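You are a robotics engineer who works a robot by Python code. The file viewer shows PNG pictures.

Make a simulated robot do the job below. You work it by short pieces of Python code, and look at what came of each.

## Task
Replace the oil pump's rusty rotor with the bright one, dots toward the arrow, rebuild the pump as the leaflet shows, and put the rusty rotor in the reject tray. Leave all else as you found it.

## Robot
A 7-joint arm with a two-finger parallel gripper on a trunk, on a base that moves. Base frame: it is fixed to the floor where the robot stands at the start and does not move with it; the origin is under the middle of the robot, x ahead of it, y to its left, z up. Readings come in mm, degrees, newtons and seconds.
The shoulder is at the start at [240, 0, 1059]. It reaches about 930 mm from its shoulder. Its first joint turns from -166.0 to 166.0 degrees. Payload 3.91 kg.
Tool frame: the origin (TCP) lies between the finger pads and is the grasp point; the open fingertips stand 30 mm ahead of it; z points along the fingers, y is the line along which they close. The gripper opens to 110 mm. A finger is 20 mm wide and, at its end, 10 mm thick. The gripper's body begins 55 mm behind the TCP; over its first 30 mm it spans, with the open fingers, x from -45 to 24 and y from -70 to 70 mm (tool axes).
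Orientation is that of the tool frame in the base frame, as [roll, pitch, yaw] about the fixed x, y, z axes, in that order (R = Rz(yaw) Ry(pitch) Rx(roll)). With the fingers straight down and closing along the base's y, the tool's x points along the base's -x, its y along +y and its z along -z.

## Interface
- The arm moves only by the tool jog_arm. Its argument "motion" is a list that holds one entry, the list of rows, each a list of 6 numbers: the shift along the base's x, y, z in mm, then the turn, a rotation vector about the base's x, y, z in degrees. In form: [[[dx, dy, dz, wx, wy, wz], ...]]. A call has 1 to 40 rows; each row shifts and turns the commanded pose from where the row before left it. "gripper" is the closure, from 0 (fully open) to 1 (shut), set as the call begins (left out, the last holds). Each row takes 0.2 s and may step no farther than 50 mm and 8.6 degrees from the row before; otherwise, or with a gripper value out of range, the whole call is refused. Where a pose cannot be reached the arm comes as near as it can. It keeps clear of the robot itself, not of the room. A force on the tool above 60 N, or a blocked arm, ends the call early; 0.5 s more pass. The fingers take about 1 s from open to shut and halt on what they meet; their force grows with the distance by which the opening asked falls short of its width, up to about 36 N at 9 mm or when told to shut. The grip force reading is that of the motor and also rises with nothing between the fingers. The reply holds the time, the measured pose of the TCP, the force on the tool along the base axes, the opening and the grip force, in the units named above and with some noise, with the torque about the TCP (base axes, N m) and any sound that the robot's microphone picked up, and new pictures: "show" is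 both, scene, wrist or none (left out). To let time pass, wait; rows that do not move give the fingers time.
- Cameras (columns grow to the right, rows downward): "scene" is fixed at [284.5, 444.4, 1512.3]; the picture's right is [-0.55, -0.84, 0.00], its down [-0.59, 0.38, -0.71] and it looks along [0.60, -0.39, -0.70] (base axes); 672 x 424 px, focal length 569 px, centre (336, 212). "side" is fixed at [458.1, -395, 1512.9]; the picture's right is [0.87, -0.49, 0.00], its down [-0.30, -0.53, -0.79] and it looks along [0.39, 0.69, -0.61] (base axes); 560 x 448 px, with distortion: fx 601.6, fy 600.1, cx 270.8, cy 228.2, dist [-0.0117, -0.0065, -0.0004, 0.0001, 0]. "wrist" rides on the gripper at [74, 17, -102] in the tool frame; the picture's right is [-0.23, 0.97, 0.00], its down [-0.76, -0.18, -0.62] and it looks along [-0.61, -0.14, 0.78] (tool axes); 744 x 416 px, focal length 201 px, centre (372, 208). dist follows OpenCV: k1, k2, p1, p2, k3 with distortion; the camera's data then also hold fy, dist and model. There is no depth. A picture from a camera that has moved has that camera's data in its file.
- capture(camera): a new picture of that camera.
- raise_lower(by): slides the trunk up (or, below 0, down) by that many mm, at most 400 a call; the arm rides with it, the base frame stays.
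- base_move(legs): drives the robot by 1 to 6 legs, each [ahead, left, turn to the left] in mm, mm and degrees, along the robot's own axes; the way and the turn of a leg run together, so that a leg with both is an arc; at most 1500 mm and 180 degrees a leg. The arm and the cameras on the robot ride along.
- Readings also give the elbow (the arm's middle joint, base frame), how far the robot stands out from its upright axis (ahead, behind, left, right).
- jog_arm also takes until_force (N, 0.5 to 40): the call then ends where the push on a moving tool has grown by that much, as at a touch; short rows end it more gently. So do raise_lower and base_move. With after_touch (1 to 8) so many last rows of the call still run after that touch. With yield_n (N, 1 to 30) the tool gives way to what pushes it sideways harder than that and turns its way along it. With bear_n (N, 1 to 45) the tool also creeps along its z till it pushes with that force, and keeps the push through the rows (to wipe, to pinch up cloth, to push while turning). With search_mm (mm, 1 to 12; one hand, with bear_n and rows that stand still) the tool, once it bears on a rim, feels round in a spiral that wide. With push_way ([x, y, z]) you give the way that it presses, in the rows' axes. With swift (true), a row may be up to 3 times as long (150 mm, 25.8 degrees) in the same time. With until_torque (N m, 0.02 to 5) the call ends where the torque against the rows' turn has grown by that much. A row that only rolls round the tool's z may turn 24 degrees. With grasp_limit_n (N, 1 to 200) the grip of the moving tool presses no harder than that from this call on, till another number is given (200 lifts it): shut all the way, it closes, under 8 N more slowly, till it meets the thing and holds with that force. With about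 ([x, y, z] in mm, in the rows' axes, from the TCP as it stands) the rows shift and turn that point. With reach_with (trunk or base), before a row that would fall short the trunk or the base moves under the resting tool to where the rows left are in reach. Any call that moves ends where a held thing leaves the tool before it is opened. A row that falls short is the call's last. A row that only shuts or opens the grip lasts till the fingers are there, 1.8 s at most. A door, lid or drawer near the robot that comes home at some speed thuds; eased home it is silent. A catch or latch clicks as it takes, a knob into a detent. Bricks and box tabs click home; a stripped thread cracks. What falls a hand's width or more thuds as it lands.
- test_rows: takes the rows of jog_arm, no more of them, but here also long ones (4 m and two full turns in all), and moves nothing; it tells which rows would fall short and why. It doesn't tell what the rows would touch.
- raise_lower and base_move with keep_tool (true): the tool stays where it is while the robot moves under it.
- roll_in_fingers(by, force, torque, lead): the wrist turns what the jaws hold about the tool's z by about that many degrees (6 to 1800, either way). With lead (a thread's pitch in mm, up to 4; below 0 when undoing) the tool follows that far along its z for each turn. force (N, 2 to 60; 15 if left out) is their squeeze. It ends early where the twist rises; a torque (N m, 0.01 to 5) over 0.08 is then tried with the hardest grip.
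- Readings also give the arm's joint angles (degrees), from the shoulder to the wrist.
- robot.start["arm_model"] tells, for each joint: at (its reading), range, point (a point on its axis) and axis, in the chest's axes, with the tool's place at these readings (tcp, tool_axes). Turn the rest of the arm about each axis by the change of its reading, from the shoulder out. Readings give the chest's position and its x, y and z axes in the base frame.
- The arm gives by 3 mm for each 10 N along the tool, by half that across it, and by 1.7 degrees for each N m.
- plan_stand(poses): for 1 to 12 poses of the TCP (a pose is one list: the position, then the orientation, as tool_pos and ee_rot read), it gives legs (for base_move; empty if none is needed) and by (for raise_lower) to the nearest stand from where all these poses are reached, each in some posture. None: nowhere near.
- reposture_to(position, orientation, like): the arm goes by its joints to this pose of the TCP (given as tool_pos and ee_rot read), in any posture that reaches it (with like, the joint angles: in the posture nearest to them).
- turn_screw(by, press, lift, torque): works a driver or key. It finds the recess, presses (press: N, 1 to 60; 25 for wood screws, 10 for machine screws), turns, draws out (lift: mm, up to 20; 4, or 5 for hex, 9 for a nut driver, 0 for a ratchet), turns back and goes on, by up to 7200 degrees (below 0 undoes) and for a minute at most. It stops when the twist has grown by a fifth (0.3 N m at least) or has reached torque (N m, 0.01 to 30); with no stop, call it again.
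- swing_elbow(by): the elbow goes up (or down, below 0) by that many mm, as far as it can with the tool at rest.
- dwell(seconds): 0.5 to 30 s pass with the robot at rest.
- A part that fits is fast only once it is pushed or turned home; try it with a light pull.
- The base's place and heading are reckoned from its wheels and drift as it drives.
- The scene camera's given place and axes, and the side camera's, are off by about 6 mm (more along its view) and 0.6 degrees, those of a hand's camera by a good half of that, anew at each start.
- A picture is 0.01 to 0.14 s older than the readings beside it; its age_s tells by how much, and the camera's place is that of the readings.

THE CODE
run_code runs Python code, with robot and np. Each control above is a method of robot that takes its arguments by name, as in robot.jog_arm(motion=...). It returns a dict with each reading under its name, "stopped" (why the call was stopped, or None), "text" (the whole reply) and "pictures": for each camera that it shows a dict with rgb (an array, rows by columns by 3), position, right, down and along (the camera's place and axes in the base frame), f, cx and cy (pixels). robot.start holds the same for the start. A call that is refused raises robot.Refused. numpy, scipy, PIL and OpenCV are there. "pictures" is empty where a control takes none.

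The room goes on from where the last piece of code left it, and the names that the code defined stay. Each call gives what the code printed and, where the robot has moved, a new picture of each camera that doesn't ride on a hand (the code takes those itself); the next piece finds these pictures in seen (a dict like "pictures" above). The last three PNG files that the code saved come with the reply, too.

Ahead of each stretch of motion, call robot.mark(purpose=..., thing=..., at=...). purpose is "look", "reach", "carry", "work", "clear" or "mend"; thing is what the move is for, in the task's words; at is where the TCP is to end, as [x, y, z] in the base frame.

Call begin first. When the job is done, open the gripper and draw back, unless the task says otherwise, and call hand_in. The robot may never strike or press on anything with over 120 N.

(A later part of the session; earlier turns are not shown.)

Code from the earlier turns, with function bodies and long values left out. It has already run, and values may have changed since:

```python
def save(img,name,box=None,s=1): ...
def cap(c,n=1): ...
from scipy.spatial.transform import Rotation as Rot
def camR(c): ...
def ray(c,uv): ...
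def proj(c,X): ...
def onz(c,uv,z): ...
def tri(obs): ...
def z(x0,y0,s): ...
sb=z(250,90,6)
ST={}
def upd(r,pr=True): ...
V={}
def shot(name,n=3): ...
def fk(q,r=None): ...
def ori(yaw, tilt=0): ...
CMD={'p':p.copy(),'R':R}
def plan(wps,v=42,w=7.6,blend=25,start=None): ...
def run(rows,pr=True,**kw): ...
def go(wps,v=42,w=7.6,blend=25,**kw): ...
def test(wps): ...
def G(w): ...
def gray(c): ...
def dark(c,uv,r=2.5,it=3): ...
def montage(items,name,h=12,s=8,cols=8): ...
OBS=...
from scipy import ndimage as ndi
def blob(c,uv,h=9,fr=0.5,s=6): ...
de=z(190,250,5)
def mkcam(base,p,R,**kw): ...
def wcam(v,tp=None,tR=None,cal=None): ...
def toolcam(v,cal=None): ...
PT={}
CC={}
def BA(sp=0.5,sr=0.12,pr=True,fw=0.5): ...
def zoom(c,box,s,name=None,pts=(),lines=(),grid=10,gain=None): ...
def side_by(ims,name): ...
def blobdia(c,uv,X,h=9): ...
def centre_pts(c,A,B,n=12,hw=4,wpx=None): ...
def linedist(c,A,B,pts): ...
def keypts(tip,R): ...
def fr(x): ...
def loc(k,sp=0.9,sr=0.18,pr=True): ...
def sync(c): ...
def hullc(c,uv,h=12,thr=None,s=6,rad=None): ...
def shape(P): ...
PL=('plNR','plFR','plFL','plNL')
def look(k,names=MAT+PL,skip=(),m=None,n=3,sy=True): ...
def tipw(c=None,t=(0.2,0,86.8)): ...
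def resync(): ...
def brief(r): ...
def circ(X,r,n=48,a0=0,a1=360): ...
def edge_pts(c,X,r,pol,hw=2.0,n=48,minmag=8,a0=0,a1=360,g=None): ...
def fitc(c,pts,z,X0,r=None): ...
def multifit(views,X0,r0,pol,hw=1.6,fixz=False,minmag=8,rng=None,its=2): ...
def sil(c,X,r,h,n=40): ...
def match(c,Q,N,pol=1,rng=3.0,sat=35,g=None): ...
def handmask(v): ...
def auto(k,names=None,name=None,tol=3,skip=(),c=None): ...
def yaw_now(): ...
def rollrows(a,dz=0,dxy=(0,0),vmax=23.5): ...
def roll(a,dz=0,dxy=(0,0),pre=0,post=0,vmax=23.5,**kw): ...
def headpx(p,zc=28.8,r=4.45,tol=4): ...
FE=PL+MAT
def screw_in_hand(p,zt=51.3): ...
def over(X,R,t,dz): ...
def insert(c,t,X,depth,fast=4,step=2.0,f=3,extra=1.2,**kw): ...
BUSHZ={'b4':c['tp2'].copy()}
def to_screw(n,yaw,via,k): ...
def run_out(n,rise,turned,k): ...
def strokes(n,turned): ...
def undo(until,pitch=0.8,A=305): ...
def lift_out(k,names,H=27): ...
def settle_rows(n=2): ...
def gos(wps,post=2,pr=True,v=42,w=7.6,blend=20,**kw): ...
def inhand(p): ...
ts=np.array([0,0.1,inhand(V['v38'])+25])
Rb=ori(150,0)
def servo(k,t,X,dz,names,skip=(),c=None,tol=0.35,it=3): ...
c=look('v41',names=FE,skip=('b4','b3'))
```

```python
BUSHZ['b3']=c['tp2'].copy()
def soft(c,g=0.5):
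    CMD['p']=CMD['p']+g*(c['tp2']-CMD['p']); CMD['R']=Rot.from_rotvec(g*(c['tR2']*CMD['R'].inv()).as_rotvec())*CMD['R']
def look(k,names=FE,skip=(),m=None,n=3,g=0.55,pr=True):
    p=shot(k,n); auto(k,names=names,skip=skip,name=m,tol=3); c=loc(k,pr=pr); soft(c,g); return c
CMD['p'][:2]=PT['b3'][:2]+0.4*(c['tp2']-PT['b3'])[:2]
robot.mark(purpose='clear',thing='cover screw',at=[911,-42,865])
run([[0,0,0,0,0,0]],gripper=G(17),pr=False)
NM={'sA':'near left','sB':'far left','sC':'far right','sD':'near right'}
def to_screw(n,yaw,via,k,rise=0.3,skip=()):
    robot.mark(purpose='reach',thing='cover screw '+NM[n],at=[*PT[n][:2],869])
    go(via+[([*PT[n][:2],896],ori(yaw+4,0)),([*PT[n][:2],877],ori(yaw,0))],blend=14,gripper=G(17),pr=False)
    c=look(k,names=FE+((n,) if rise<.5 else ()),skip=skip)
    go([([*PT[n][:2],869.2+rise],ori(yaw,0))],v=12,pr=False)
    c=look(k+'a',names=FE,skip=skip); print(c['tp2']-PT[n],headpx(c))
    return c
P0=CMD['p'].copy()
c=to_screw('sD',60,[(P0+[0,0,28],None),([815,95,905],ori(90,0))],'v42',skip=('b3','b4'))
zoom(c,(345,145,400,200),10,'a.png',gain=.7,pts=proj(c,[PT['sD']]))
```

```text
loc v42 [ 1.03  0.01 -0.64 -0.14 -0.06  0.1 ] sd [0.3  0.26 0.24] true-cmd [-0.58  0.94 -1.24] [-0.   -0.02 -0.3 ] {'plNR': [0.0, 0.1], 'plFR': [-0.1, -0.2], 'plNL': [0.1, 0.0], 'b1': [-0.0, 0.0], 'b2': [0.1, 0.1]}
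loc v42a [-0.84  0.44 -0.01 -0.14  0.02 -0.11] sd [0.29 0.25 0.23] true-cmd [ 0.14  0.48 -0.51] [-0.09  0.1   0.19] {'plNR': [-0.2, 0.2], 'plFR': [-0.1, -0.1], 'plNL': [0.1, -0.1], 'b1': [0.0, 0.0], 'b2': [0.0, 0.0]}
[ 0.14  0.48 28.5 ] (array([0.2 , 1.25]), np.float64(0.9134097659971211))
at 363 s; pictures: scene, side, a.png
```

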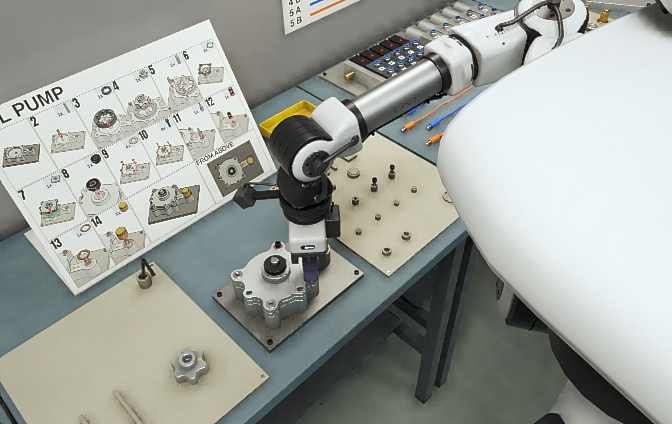

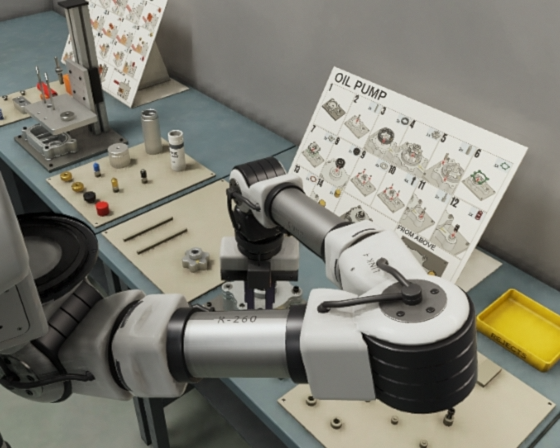

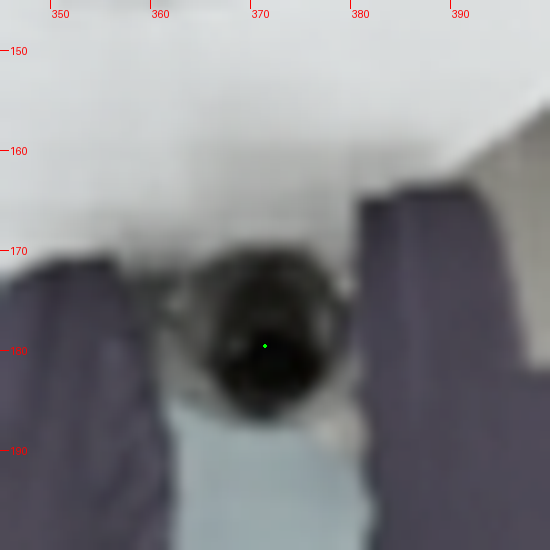

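```python
def undo(n,turned,until=1480,A=305,pitch=0.8):
    robot.mark(purpose='work',thing='run out cover screw '+NM[n],at=[*PT[n][:2],873])
    T=turned; a=ST['q'][6]+152; first=True
    while T<until:
        if not first:
            dz=np.clip(869.2+pitch*T/360-ST['p'][2],-1.5,1.5)*0.7-0.3
            r=roll(-A,dz=dz,pre=1,gripper=G(15)); a=A
            if r['stopped']: brief(r); return False,T
        first=False
        p=shot('tmp',1); hp=headpx(p)
        if np.abs(hp[0]).max()>2.8: print('off',hp); return False,T
        r=roll(a,dz=pitch*a/360+0.6,pre=1,gripper=1.0,grasp_limit_n=25); T+=a
        print(round(T),hp[0],round(hp[1],2),end=' '); brief(r)
        if r['stopped'] or abs(r['gripper_width']-8.4)>1.5 or np.hypot(*r['contact_force'][:2])>8: return False,T
    return True,T
ok,T=undo('sD',118)
if ok:
    robot.mark(purpose='carry',thing='cover screw to its bush',at=[*PT['b2'][:2],838])
    CMD['p'][2]=ST['p'][2]
    r,c=lift_out('v43',FE,27); print(inhand(c))
    zoom(c,(345,135,400,200),12,'a.png',gain=.7,pts=proj(toolcam(c),[[0,0,z_] for z_ in (26.3,31.3,41.3,51.3)]))
```

```text
298 [0.2 1.4] 0.92 365.6 [770.2, 179.5, 870.0] [-179.8, -0.3, -120.0] F [0.2, -0.5, -0.4] T [-0.04, -0.02, -0.02] w 9.0 None []
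603 [ 0.25 -0.55] 1.31 373.5 [771.2, 179.1, 871.2] [179.9, -0.3, -119.5] F [-2.9, 1.2, 1.6] T [0.02, 0.06, -0.02] w 9.2 None []
908 [0.9 0.4] 1.26 381.0 [771.1, 178.1, 869.8] [179.9, -0.1, -119.5] F [-2.2, 2.1, -2.8] T [0.04, 0.04, 0.0] w 8.4 None []
1213 [0.8 0.2] 1.35 388.9 [770.3, 177.4, 873.6] [179.9, -0.3, -119.6] F [-3.2, 1.8, -1.6] T [0.03, 0.04, 0.02] w 7.6 None []
1518 [0.85 0.05] 1.17 396.6 [770.9, 178.0, 873.4] [179.8, 0.0, -119.7] F [-0.2, 0.6, 0.5] T [0.01, 0.03, 0.0] w 8.4 None []
time_s: 398.4 | tool_pos: [770.4, 177.6, 900.1] | ee_rot: [-179.9, -0.2, -119.9] | contact_force: [-0.4, 0.5, -0.3] | torque: [0.03, -0.01, -0.02] | gripper_width: 8.4 | grip_force: 19.2 | joint angles: [48.3, 92.4, -83.6, 137.6, -83.5, 92.6, -150.7] | joints allow a turn about the tool's z of: [330.0, -20.0]
   cmd [770.99 178.63 900.4 ] read-cmd [-0.59 -1.03 -0.3 ] fk-cmd [-0.45 -0.23 -0.05] rot [-0.17 -0.04 -0.2 ] [-0.02  0.1  -0.17] STOP None
loc v43 [ 0.72  0.23  0.5   0.37 -0.01 -0.05] sd [0.33 0.31 0.31] true-cmd [ 0.12 -0.8   0.2 ] [ 0.2  -0.06 -0.26] {'plNR': [-0.2, 0.1], 'plFR': [0.0, 0.3], 'plNL': [0.1, -0.1], 'b1': [0.1, 0.2], 'b2': [-0.4, 0.3], 'b3': [0.4, -2.2]}
27.208719867000845
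at 398 s; pictures: scene, side, a.png
```

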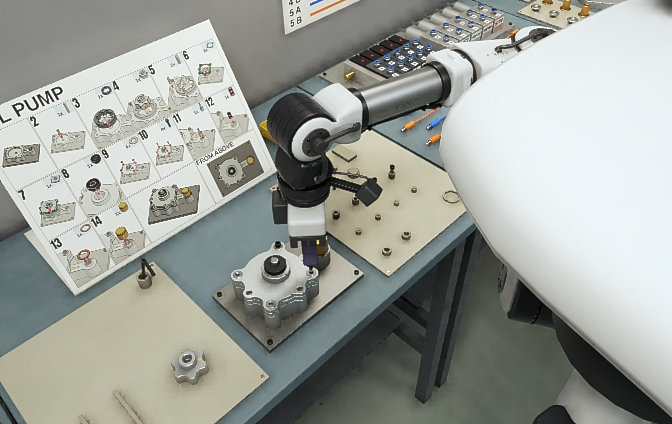

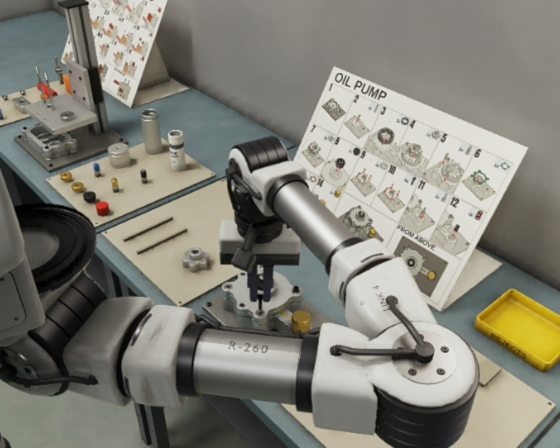

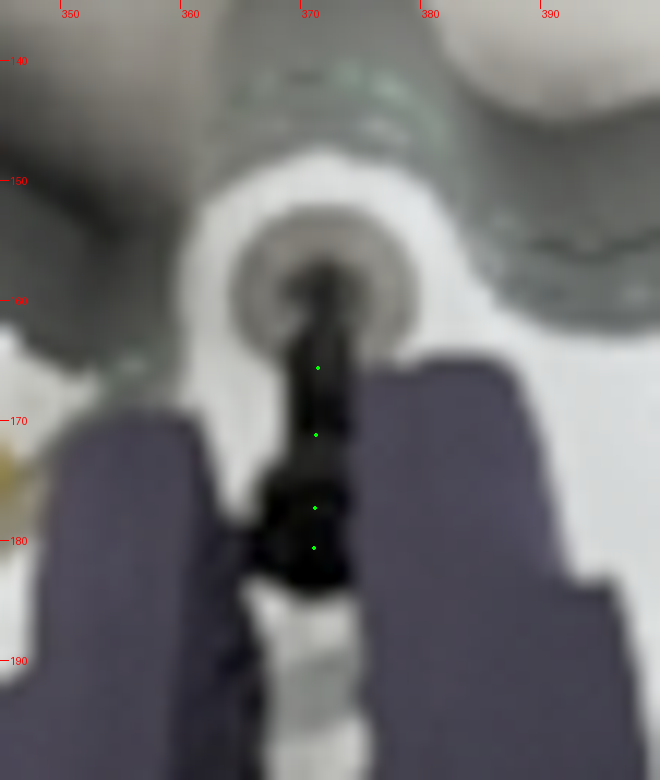

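```python
def to_bush(b,ts,via,k,skip,yaw=150):
    Rb=ori(yaw,0)
    go(via+[(over(PT[b],Rb,ts,25),ori(yaw+3,0)),(over(PT[b],Rb,ts,5),Rb)],blend=20,pr=False)
    c=look(k,names=FE,skip=skip+(b,),g=0.65); print(tipw(c,ts)-PT[b])
    d=PT[b]-tipw(None,ts); H=-d[2]
    rows=[[d[0],d[1],-1.5,0,0,0]]+[[0,0,-(H-1.5+13)/10,0,0,0]]*10
    r=run(rows,until_force=3)
    p=shot(k+'a'); auto(k+'a',names=FE,skip=skip+(b,)); c=loc(k+'a'); e=tipw(c,ts)-PT[b]; print(e)
    CMD['p'][2]=c['tp2'][2]
    return c,e
ts=np.array([0,0.1,27.2+25])
c,e=to_bush('b2',ts,[([776,172,914],ori(235,0)),([835,100,912],ori(195,0))],'v44',('b3','b4'))
zoom(c,(345,135,400,200),12,'a.png',gain=.7)
```

```text
loc v44 [-0.32 -0.45  1.28  0.1   0.01  0.03] sd [0.23 0.25 0.32] true-cmd [0.71 0.86 0.16] [-0.01  0.42 -0.07] {'plFR': [0.1, -0.1], 'd2': [0.0, -0.0], 'b1': [-0.2, 0.1]}
[0.32 0.85 5.16]
time_s: 404.6 | tool_pos: [900.5, 5.5, 839.6] | ee_rot: [-179.6, -0.3, 150.0] | contact_force: [1.0, -0.1, 0.2] | torque: [-0.01, 0.0, 0.02] | gripper_width: 8.4 | grip_force: 19.7 | joint angles: [65.7, 91.8, -92.9, 116.4, -89.3, 87.0, -99.5] | joints allow a turn about the tool's z of: [270.0, -70.0] | stopped in row 11: the force on the tool changed by as much as was asked; the commanded pose now lies on the row's line, as far along as the tool got
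   cmd [901.33   6.3  837.32] read-cmd [-0.83 -0.8   2.28] fk-cmd [-1.21 -1.75  1.74] rot [-0.19  0.19  0.05] [-0.06  0.27  0.02] STOP stopped in row 11: the force on the tool changed by as much as was asked; the commanded pose now lies on the row's line, as far along as the tool got
loc v44a [ 0.54  0.16  1.53  0.09 -0.02 -0.02] sd [0.2  0.21 0.31] true-cmd [-0.29 -0.64  3.81] [-0.1   0.17  0.03] {'plFR': [-0.0, -0.1], 'd2': [0.0, -0.1], 'b1': [0.0, 0.3]}
[-0.44 -0.73 -9.19]
at 405 s; pictures: scene, side, a.png
```

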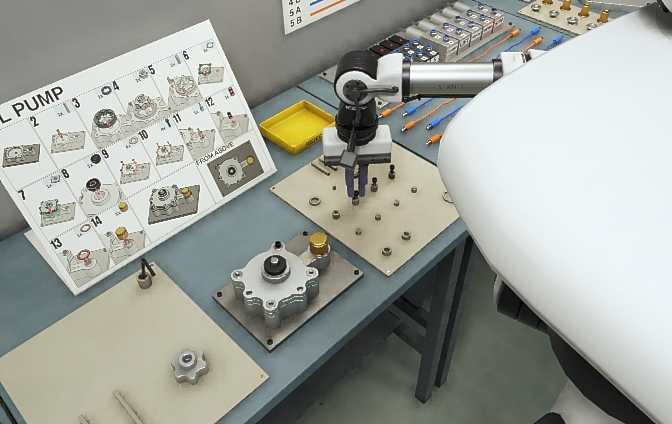

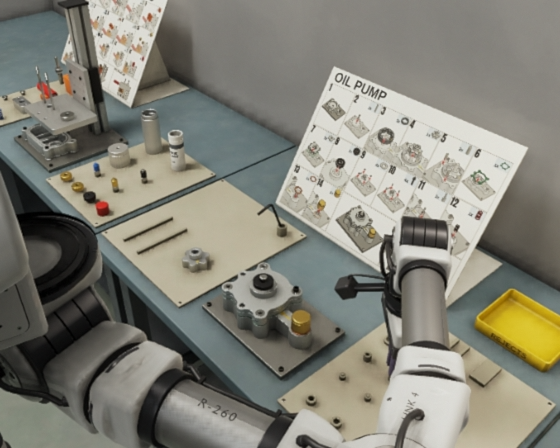

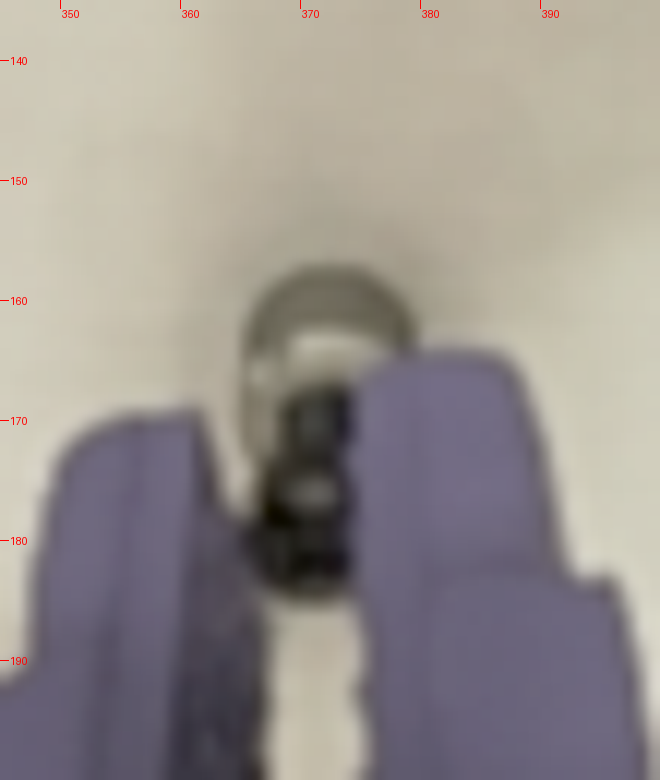

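```python
BUSHZ['b2']=c['tp2'].copy()
robot.mark(purpose='clear',thing='cover screw',at=[901,6,868])
run([[0,0,0,0,0,0]],gripper=G(17),pr=False)
P0=CMD['p'].copy(); SK=('b2','b3','b4')
c=to_screw('sC',120,[(P0+[0,0,28],None),([870,120,898],ori(132,0))],'v45',rise=0.8,skip=SK)
a=zoom(c,(345,145,400,200),10,gain=.7,pts=proj(c,[PT['sC']])); a.save('a.png')
if np.hypot(*(c['tp2']-PT['sC'])[:2])<1.3:
    ok,T=undo('sC',358,until=1480)
    if ok:
        robot.mark(purpose='carry',thing='cover screw to its bush',at=[*PT['b1'][:2],838])
        CMD['p'][2]=ST['p'][2]
        r,c=lift_out('v46',PL+('d1','d2','b1'),27); print(inhand(c))
        side_by([a,zoom(c,(345,135,400,200),10,gain=.7,pts=proj(toolcam(c),[[0,0,z_] for z_ in (26.3,31.3,41.3,51.3)]))],'a.png')
```

```text
loc v45 [ 0.24  0.25 -0.34  0.06 -0.03  0.04] sd [0.48 0.67 0.71] true-cmd [0.12 0.86 0.26] [0.05 0.19 0.14] {'plNR': [-0.0, -0.0], 'd1': [0.1, -0.0]}
loc v45a [ 0.72  0.09 -0.3   0.02 -0.05  0.04] sd [0.49 0.69 0.73] true-cmd [-0.7 -0.9 -1.1] [0.01 0.17 0.14] {'plNR': [0.1, -0.0]}
[-0.7  -0.9  28.42] (array([1.05, 0.3 ]), np.float64(1.3405970710664223))
470 [1.  0.2] 1.31 410.6 [845.5, 193.7, 868.2] [179.6, 0.5, -127.2] F [3.3, 4.5, -0.3] T [0.13, -0.09, 0.01] w 9.0 None []
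775 [0.2 1.8] 1.22 418.9 [845.3, 192.7, 871.5] [179.8, -0.2, -127.6] F [-4.1, -1.9, -1.3] T [-0.05, 0.08, -0.03] w 8.8 None []
1080 [-1.65  0.9 ] 1.22 427.1 [846.1, 193.8, 871.4] [179.7, -0.3, -127.6] F [0.2, -0.6, 1.1] T [-0.01, -0.01, 0.02] w 8.7 None []
1385 [-0.65  0.85] 1.28 434.9 [845.3, 192.6, 874.2] [179.6, 0.2, -127.5] F [-0.3, 0.1, -0.3] T [0.02, 0.0, 0.01] w 8.5 None []
1690 [-1.1  1.3] 1.29 442.3 [844.3, 192.4, 874.8] [179.7, 0.0, -127.5] F [0.2, -0.1, -0.3] T [0.0, -0.01, 0.0] w 8.7 None []
time_s: 443.9 | tool_pos: [846.6, 192.3, 901.3] | ee_rot: [179.7, 0.1, -127.5] | contact_force: [0.0, 0.0, 0.1] | torque: [0.0, -0.02, 0.01] | gripper_width: 8.7 | grip_force: 25.9 | joint angles: [43.6, 96.1, -83.8, 123.6, -81.3, 91.5, -152.1] | joints allow a turn about the tool's z of: [330.0, -20.0]
   cmd [844.94 193.2  901.8 ] read-cmd [ 1.66 -0.9  -0.5 ] fk-cmd [-0.45 -1.5  -1.  ] rot [0.26 0.08 0.12] [0.28 0.05 0.04] STOP None
loc v46 [-1.62  0.08 -0.94 -0.01  0.04 -0.08] sd [0.41 0.4  0.28] true-cmd [ 0.05 -0.81 -1.44] [0.25 0.13 0.04] {'plFR': [0.2, 0.1], 'plNL': [-0.1, -0.0], 'b1': [-0.0, -0.1]}
23.676790034597822
at 444 s; pictures: scene, side, a.png
```

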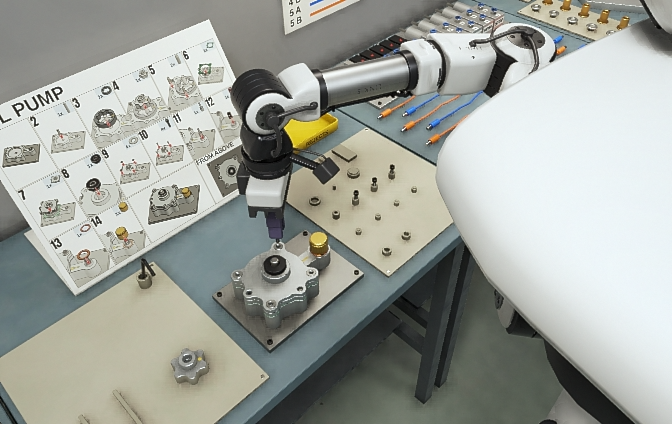

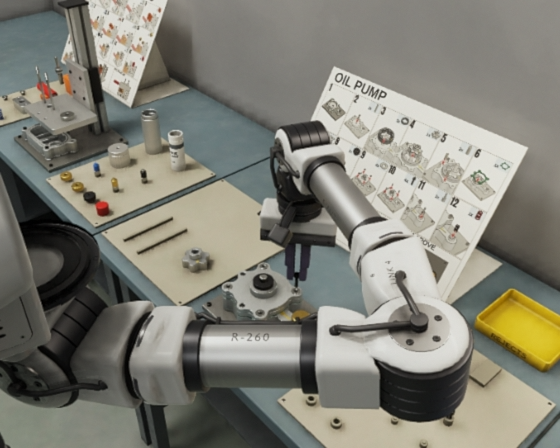

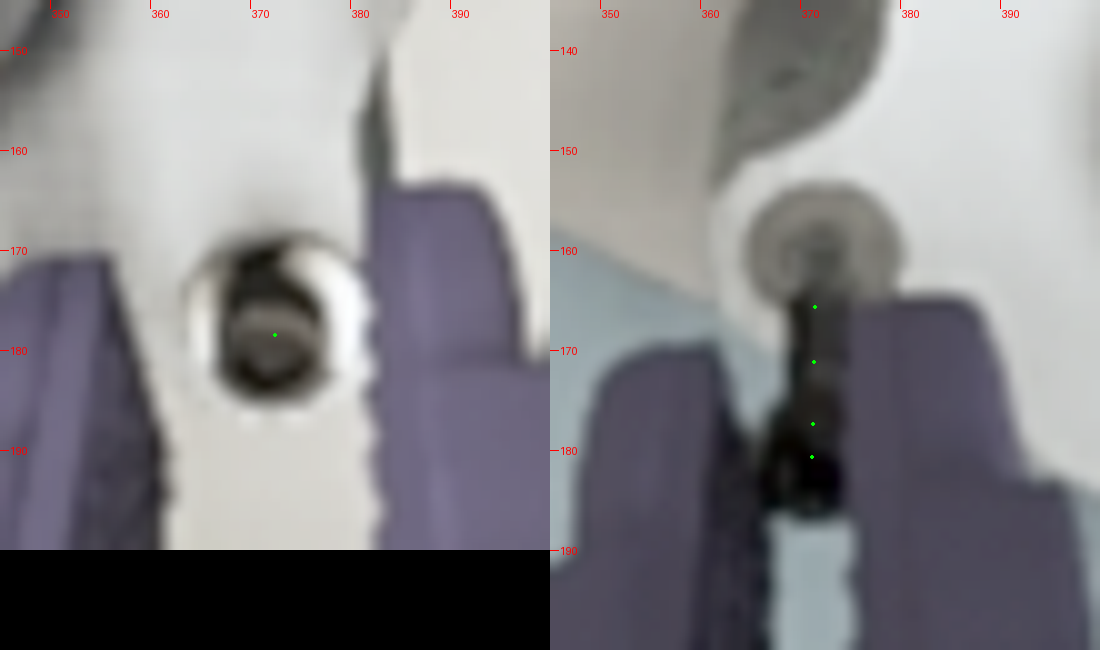

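```python
ts=np.array([-0.5,0.1,50]); Rb=ori(150,0)
go([([852,175,906],ori(225,0)),(over(PT['b1'],Rb,ts,35),ori(158,0)),(over(PT['b1'],Rb,ts,13),Rb)],blend=20,pr=False)
c=look('v47',names=PL+('d1','d2'),g=.6); print(screw_in_hand(c,50.0),screw_in_hand(c,48.7),inhand(c))
zoom(c,(345,135,400,200),12,'a.png',gain=.7,pts=proj(c,[PT['b1'],tipw(c,ts)]),lines=[proj(c,circ(PT['b1'],5.5))])
```

```text
loc v47 [-0.5  -0.61 -0.68  0.   -0.02 -0.08] sd [0.26 0.26 0.35] true-cmd [-0.66 -0.69  0.03] [ 0.18 -0.12  0.02] {'plFR': [-0.1, 0.1], 'd1': [-0.0, -0.1], 'd2': [0.1, -0.0]}
(array([-0.37,  0.14, 50.  ]), np.float64(1.2374279815929785)) (array([ 0.28,  0.24, 48.7 ]), np.float64(1.2245147008620292)) 23.74763521241736
at 447 s; pictures: scene, side, a.png
```

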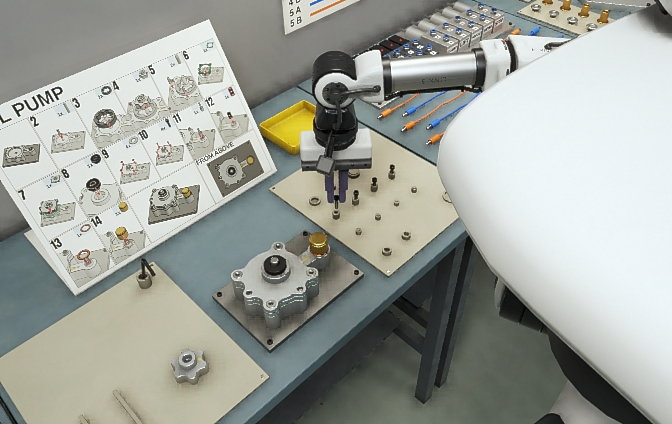

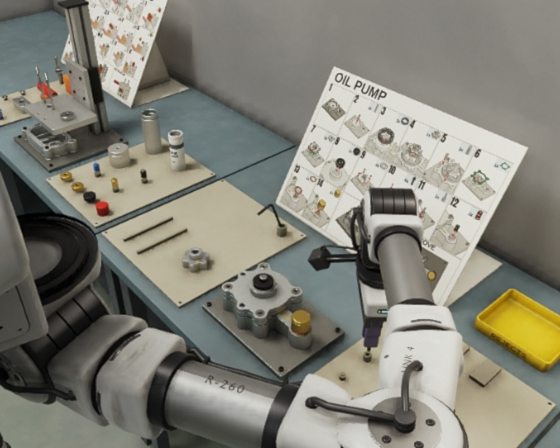

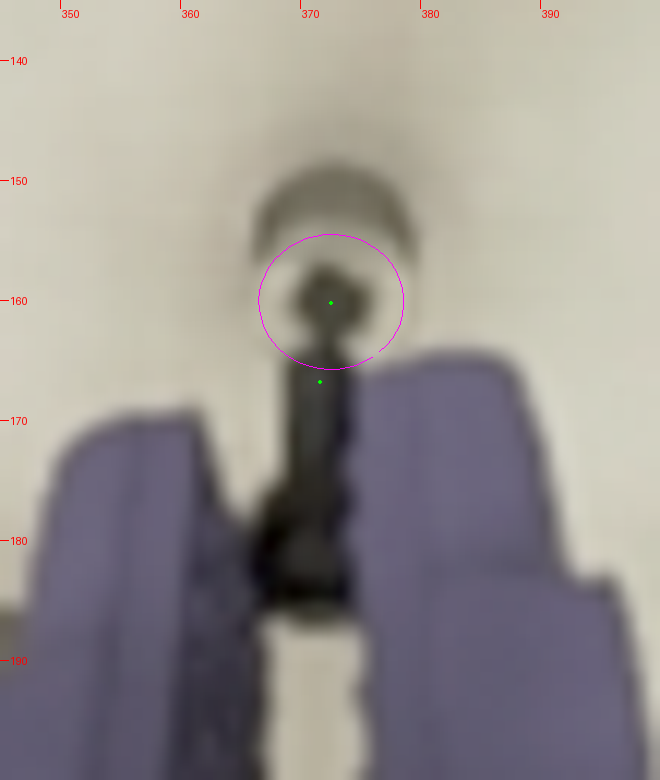

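```python
ts=np.array([-0.3,0.1,49.6]); d=PT['b1']-tipw(None,ts); H=-d[2]
r=run([[d[0]/2,d[1]/2,-4.5,0,0,0]]*2+[[0,0,-(H-9+13)/10,0,0,0]]*10,until_force=3)
p=shot('v48'); auto('v48',names=PL+('d1','d2')); c=loc('v48'); e=tipw(c,ts)-PT['b1']; print(e); CMD['p'][2]=c['tp2'][2]
zoom(c,(345,135,400,200),12,'a.png',gain=.7)
```

```text
time_s: 449.6 | tool_pos: [891.7, 56.0, 839.8] | ee_rot: [179.8, 0.1, 150.1] | contact_force: [0.7, 0.2, 0.5] | torque: [0.04, 0.0, 0.03] | gripper_width: 8.7 | grip_force: 25.7 | joint angles: [60.7, 94.3, -94.3, 119.7, -88.5, 84.0, -91.6] | joints allow a turn about the tool's z of: [260.0, -80.0] | stopped in row 11: the force on the tool changed by as much as was asked; the commanded pose now lies on the row's line, as far along as the tool got
   cmd [890.67  55.29 834.69] read-cmd [1.03 0.71 5.11] fk-cmd [-0.04  0.89  4.25] rot [ 0.02 -0.12  0.09] [-0.05 -0.1   0.21] STOP stopped in row 11: the force on the tool changed by as much as was asked; the commanded pose now lies on the row's line, as far along as the tool got
loc v48 [-1.04 -0.07 -0.46  0.05  0.02  0.05] sd [0.21 0.2  0.31] true-cmd [-0.02  0.63  4.64] [ 0.06 -0.1   0.14] {'plFR': [-0.0, 0.0], 'd1': [-0.1, -0.0], 'd2': [0.1, -0.0]}
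[ 0.07  0.69 -8.36]
at 450 s; pictures: scene, side, a.png
```

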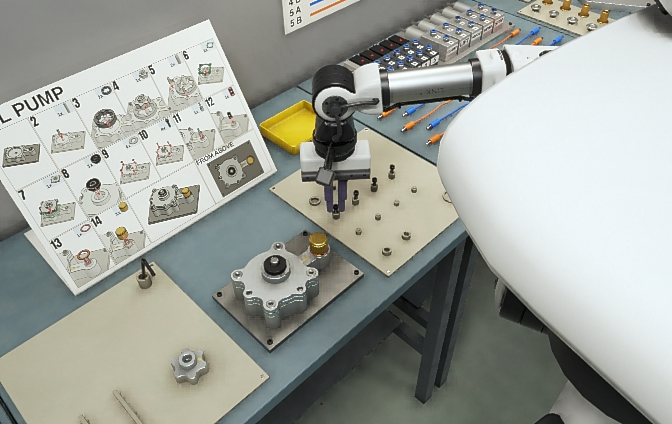

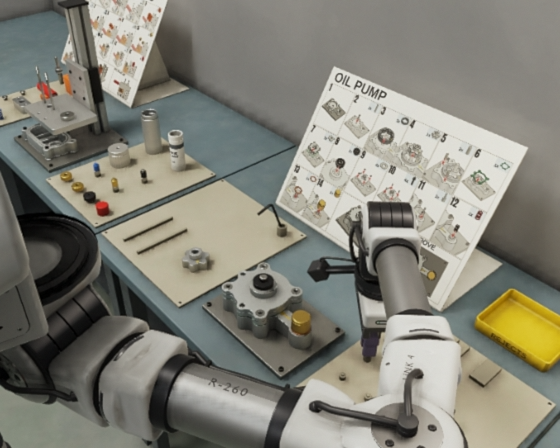

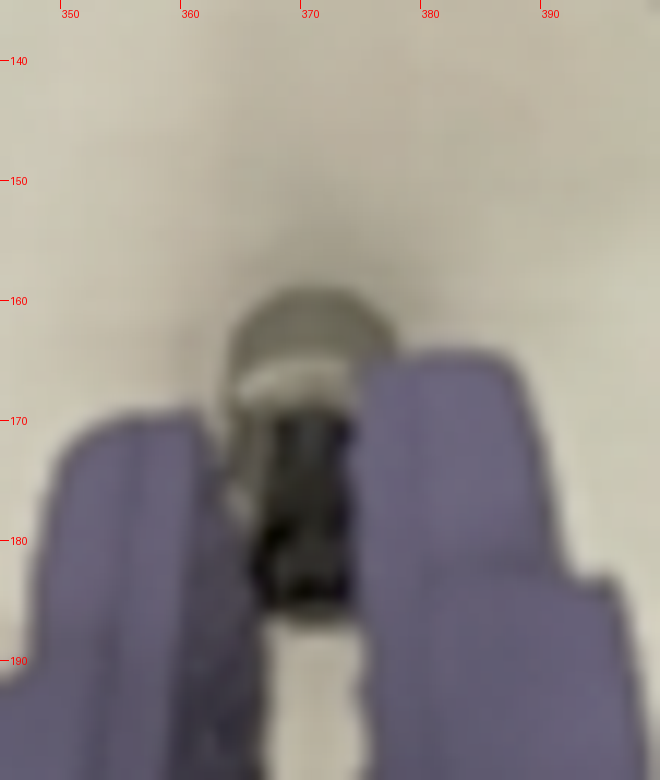

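```python
BUSHZ['b1']=c['tp2'].copy()
robot.mark(purpose='clear',thing='cover screw',at=[891,55,868])
run([[0,0,0,0,0,0]],gripper=G(21),pr=False)
U=(PT['b1']-PT['b4']); U/=np.linalg.norm(U); U[2]=0; VV=U.copy(); U=np.array([VV[1],-VV[0],0]); print(U,VV)
pg=[tri([(CC['S'],a),(CC['D'],b)]) for a,b in [(sb(651,838),de(763,620)),(sb(768,750),de(888,728)),(sb(879,665),de(1023,838)),(sb(984,584),de(1168,960))]]; print(pg)
its=[]
for k in ('v2','v7','v10','v11','v29','v39','v44','v44a','v47','v48'):
    for i,(X,e) in enumerate(pg):
        q=(X-CC[k]['position'])@camR(CC[k]).T; uv=proj(CC[k],X)[0]
        if 0<q[2]<215 and 12<uv[0]<730 and 12<uv[1]<250 and not handmask(V[k])[int(uv[1]),int(uv[0])]: its.append((CC[k],uv,k+' p%d'%(i+1)))
montage(its,'a.png',h=22,s=5,cols=7)
```

```text
[0.98 0.2  0.  ] [-0.2   0.98  0.  ]
[(array([837.09,  44.79, 795.27]), [0.3, 0.3]), (array([846.95,  -4.35, 794.7 ]), [0.2, 0.2]), (array([857.  , -53.06, 795.33]), [0.2, 0.2]), (array([ 867.38, -102.15,  794.98]), [0.6, 0.6])]
at 450 s; pictures: scene, side, a.png
```

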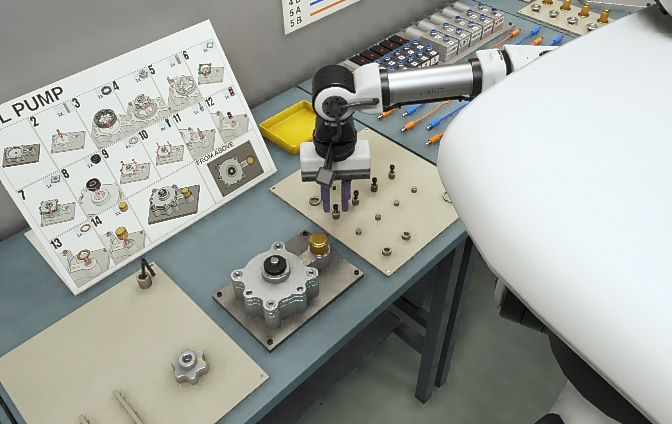

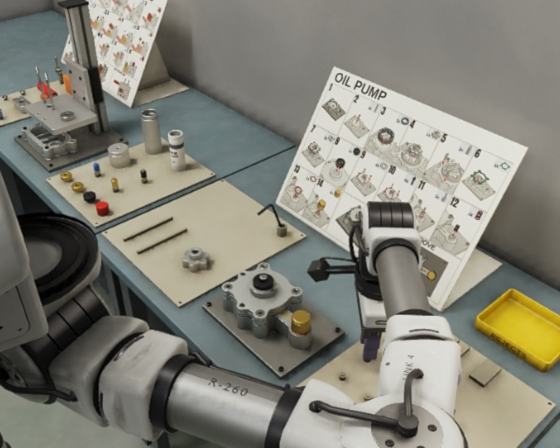

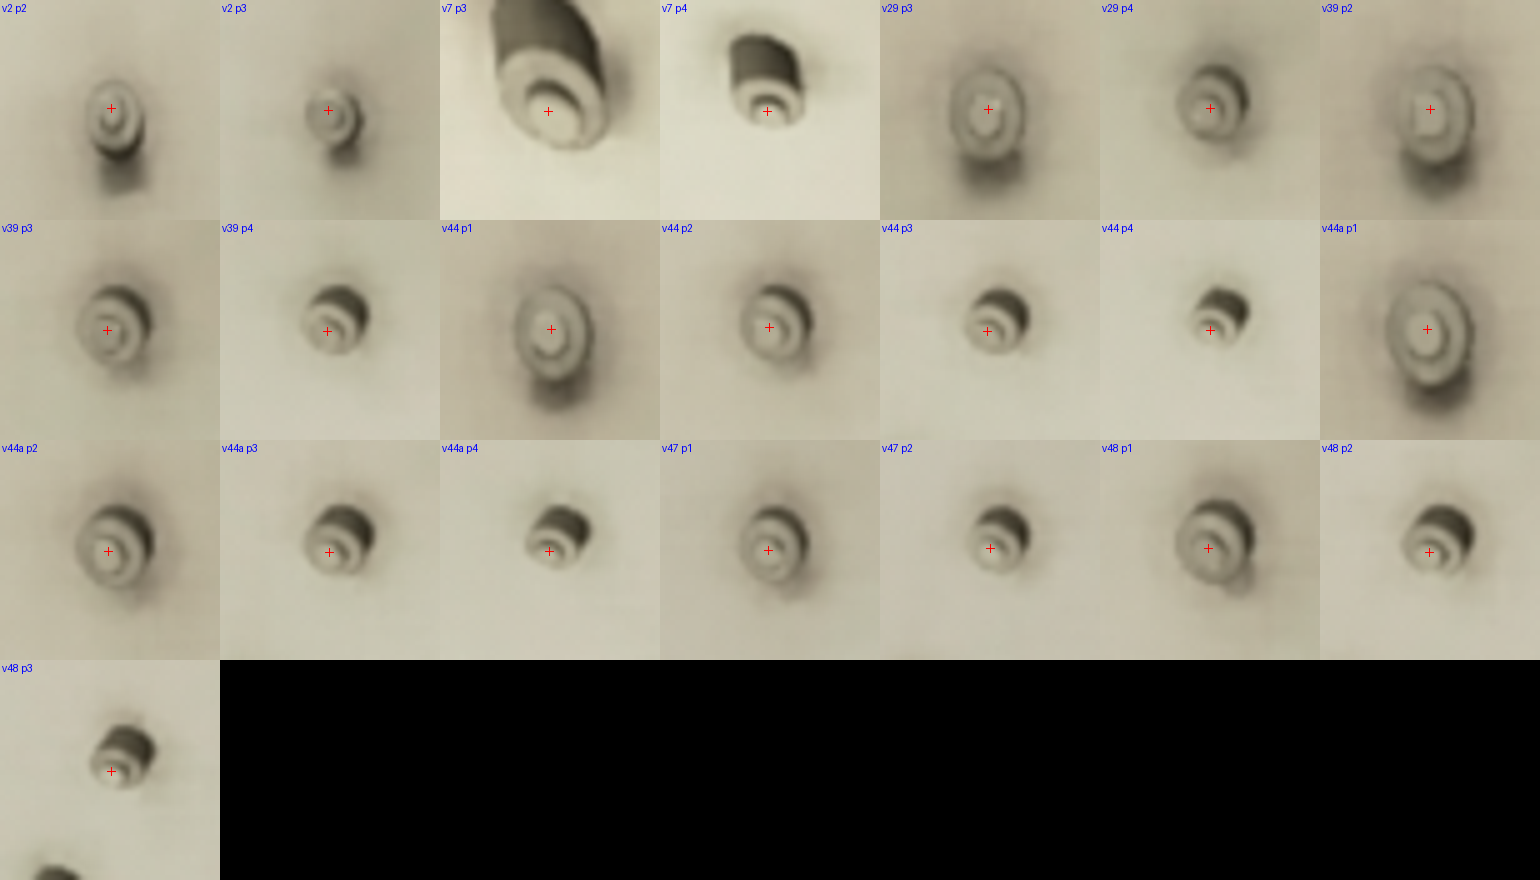

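```python
for i in range(4): PT['p%d'%(i+1)]=np.r_[(PT['b%d'%(i+1)]-55*U)[:2],794.1]
ZC=836.7
def washer(c,X,z=837.4,hw=2.6,r=None):
    M=handmask(c); X=np.array([X[0],X[1],z])
    Q,N=sil(c,X,7.3,1.0,n=60); m=~M[Q[:,1].astype(int),Q[:,0].astype(int)]
    b,s=match(c,Q[m],N[m],pol=0,rng=hw,sat=14); W=onz(c,proj(c,X)[0]+b,z)
    return W,s,Q[m]+b
def to_washer(n,via,k,yaw=150):
    robot.mark(purpose='reach',thing='washer '+NM[n],at=[*PT[n][:2],866.7])
    go(via+[([*PT[n][:2],890],ori(yaw,0)),([*PT[n][:2],871],ori(yaw,0))],blend=14,gripper=G(21),pr=False)
    c=look(k,names=PL+('d1','d2'),g=.6); W,s,Q=washer(c,PT[n]); print('washer',W-PT[n],s,'tcp',c['tp2']-W)
    return c,W,zoom(c,(345,150,400,205),10,gain=.8,pts=Q)
P0=CMD['p'].copy()
c,W,a=to_washer('sC',[(P0+[0,0,30],None),([862,145,892],None)],'v49'); a.save('a.png')
```

```text
loc v49 [ 0.25  0.28 -0.24  0.05 -0.03  0.05] sd [0.29 0.31 0.3 ] true-cmd [ 0.33 -2.11  1.46] [ 0.   -0.11  0.05] {'plNR': [-0.1, -0.2], 'plFL': [0.0, 0.0], 'd1': [0.1, 0.1], 'd2': [0.1, 0.1]}
washer [-0.53 -0.64 -3.07] 1.1124850223146876 tcp [ 0.86 -1.46 35.06]
at 452 s; pictures: scene, side, a.png
```

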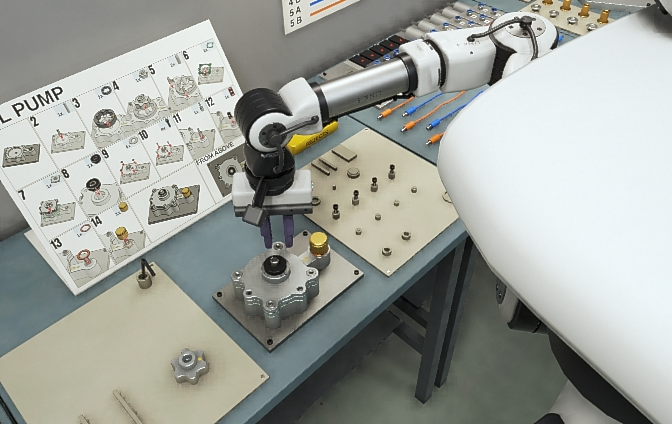

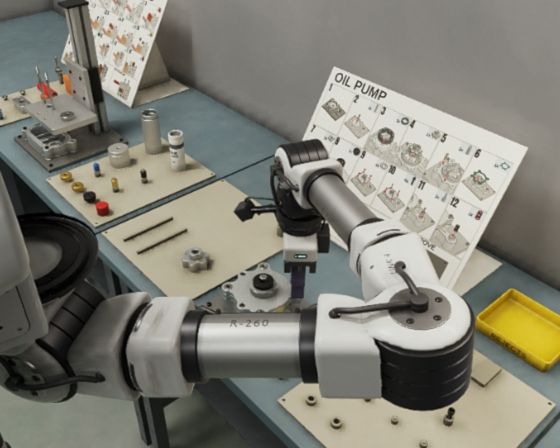

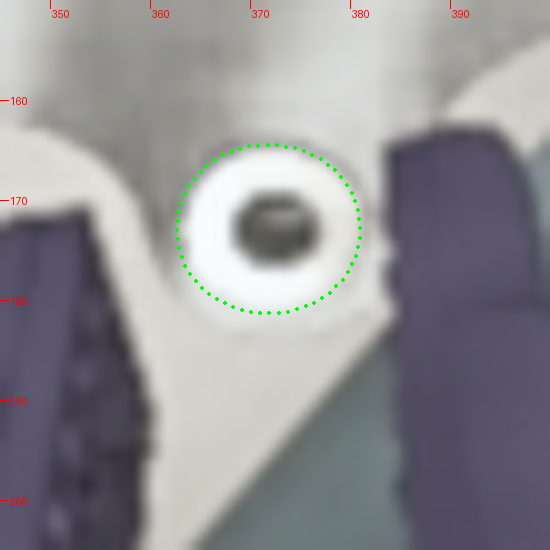

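```python
d=np.r_[PT['sC'][:2],867.6]-CMD['p']
run([[*(d/2),0,0,0]]*2,pr=False)
r=run([[0,0,0,0,0,0]]*2,bear_n=3,pr=False); brief(r)
p=shot('v50'); auto('v50',names=PL+('d1','d2')); c=loc('v50'); a=zoom(c,(345,150,400,205),10,gain=.8)
r=run([[0,0,0,0,0,0]],gripper=1.0,grasp_limit_n=9,pr=False); brief(r); print(r['grip_force'])
p=shot('v51'); side_by([a,zoom(p,(345,150,400,205),10,gain=.8)],'a.png')
```

```text
453.5 [844.8, 194.5, 867.6] [180.0, 0.1, 150.0] F [0.04, 0.04, 2.31] T [-0.04, 0.08, 0.0] w 20.4 None []
loc v50 [ 0.4  -0.52 -0.47 -0.03 -0.03  0.04] sd [0.28 0.29 0.3 ] true-cmd [-0.12  0.29 -0.47] [-0.08 -0.05  0.01] {'plNR': [0.0, -0.1], 'plFL': [-0.0, 0.0], 'd1': [-0.1, -0.0], 'd2': [0.1, 0.1]}
454.5 [844.2, 193.5, 867.9] [180.0, 0.1, 150.0] F [-0.07, -1.07, 5.25] T [-0.03, 0.09, -0.01] w 13.5 None []
6.8
at 455 s; pictures: scene, side, a.png
```

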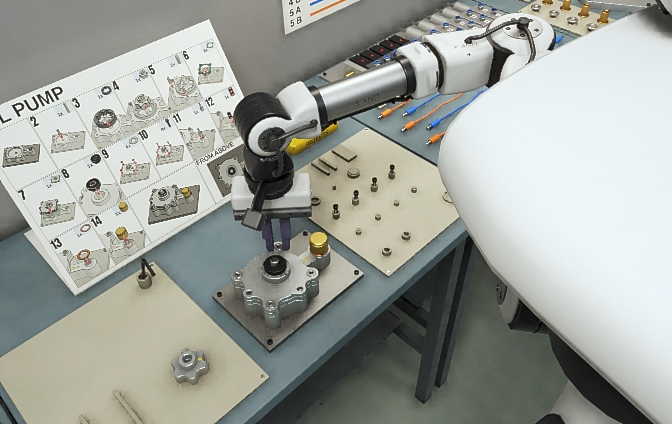

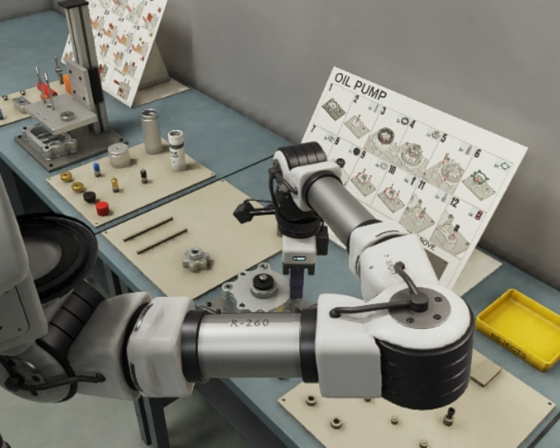

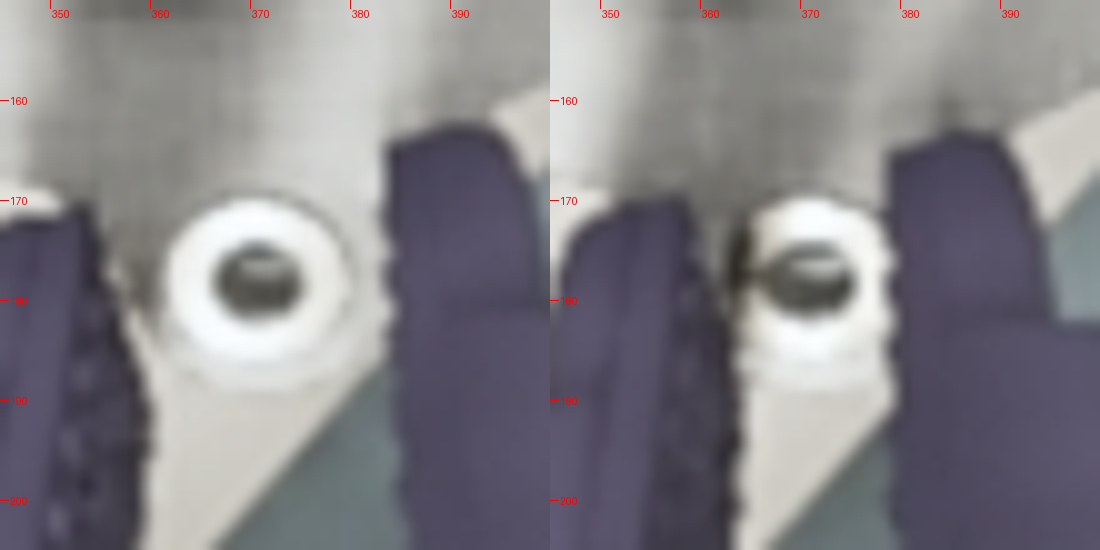

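```python
CMD['p'][2]=866.2
robot.mark(purpose='carry',thing='washer to its peg',at=[*PT['p1'][:2],824.5])
r=run([[0,0,2,0,0,0],[0,0,5,0,0,0],[0,0,8,0,0,0],[0,0,4,0,0,0]],pr=False); brief(r); print(r['grip_force'])
c=look('v52',names=PL+('d1','d2')); zoom(c,(345,150,400,205),12,'a.png',gain=.8,lines=[proj(toolcam(c),circ([0,0,29.0],7.1))])
```

```text
455.8 [846.1, 193.7, 886.2] [180.0, 0.1, 150.0] F [0.4, -0.6, -0.2] T [0.0, 0.05, 0.02] w 13.5 None []
6.9
loc v52 [-0.12 -0.11 -0.7   0.07 -0.01  0.06] sd [0.32 0.33 0.32] true-cmd [ 0.66 -0.09  0.3 ] [ 0.02 -0.03  0.03] {'plNR': [0.1, 0.1], 'plFL': [-0.0, -0.0], 'd1': [-0.2, -0.2], 'd2': [0.2, 0.0]}
at 456 s; pictures: scene, side, a.png
```

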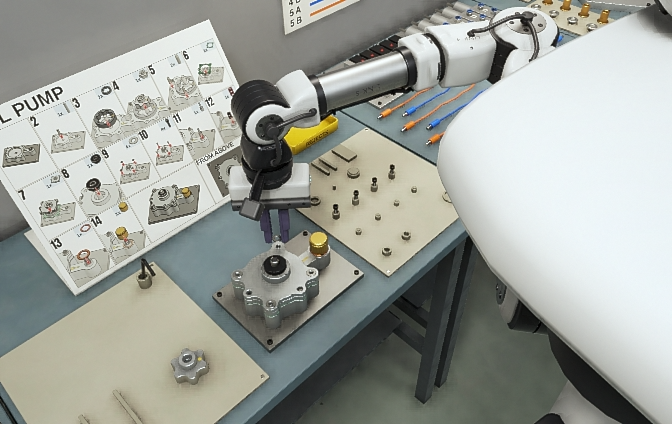

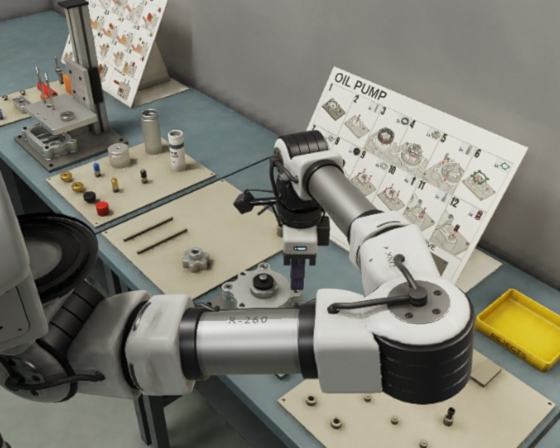

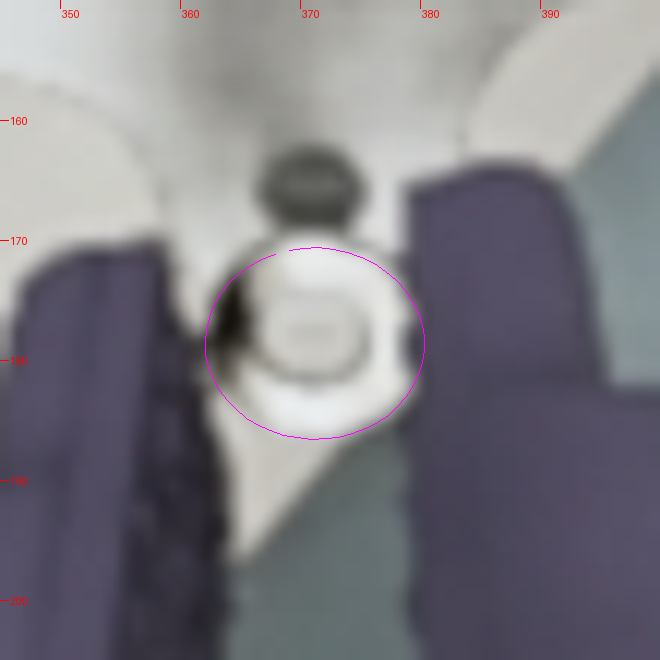

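```python
WT=np.array([0.5,0,29.8])
def to_peg(pn,wt,via,k,yaw=150):
    Rb=ori(yaw,0)
    go(via+[(over(PT[pn],Rb,wt,28),Rb),(over(PT[pn],Rb,wt,6),Rb)],blend=18,pr=False,v=38)
    c=look(k,names=PL+('d1','d2'),g=.65); print(tipw(c,wt)-PT[pn],ST['w'])
    a=zoom(c,(345,150,400,205),10,gain=.8,lines=[proj(c,circ(PT[pn],4.65))])
    return c,a
def set_down(X,wt,k,f=1.5,under=0.8):
    d=np.array(X)-tipw(None,wt)
    rows=[[d[0],d[1],(d[2]+2.5),0,0,0],[0,0,-1.2,0,0,0],[0,0,-1.0,0,0,0],[0,0,-0.3,0,0,0]]
    r=run(rows,pr=False); brief(r)
    p=shot(k); auto(k,names=PL+('d1','d2')); c=loc(k); print('at',tipw(c,wt)-X); return c
c,a=to_peg('p1',WT,[([842,100,886],None)],'v53')
c=set_down(PT['p1']+[0,0,0.3],WT,'v54')
side_by([a,zoom(c,(345,150,400,205),10,gain=.8,lines=[proj(c,circ(PT['p1']+[0,0,1.2],2.25))])],'a.png')
```

```text
loc v53 [-0.35 -0.    0.32 -0.02  0.07 -0.04] sd [0.15 0.14 0.2 ] true-cmd [-0.25 -0.2  -0.38] [-0.33  0.14  0.06] {'plNR': [0.1, -0.1], 'plFR': [-0.1, 0.0], 'd1': [-0.0, 0.1], 'd2': [0.0, -0.0]}
[-0.33 -0.37  5.62] 13.5
458.5 [837.4, 44.7, 823.1] [-179.7, 0.0, 150.0] F [0.6, 0.6, 0.0] T [-0.01, -0.02, 0.03] w 13.5 None []
loc v54 [-0.07  0.1   1.07 -0.03  0.1   0.02] sd [0.14 0.13 0.2 ] true-cmd [-0.32  0.69 -0.03] [-0.07  0.16 -0.02] {'plNR': [0.0, -0.2], 'plFR': [-0.1, -0.0], 'd1': [0.1, 0.3], 'd2': [-0.1, -0.1]}
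at [-0.4   0.65 -0.03]
at 459 s; pictures: scene, side, a.png
```

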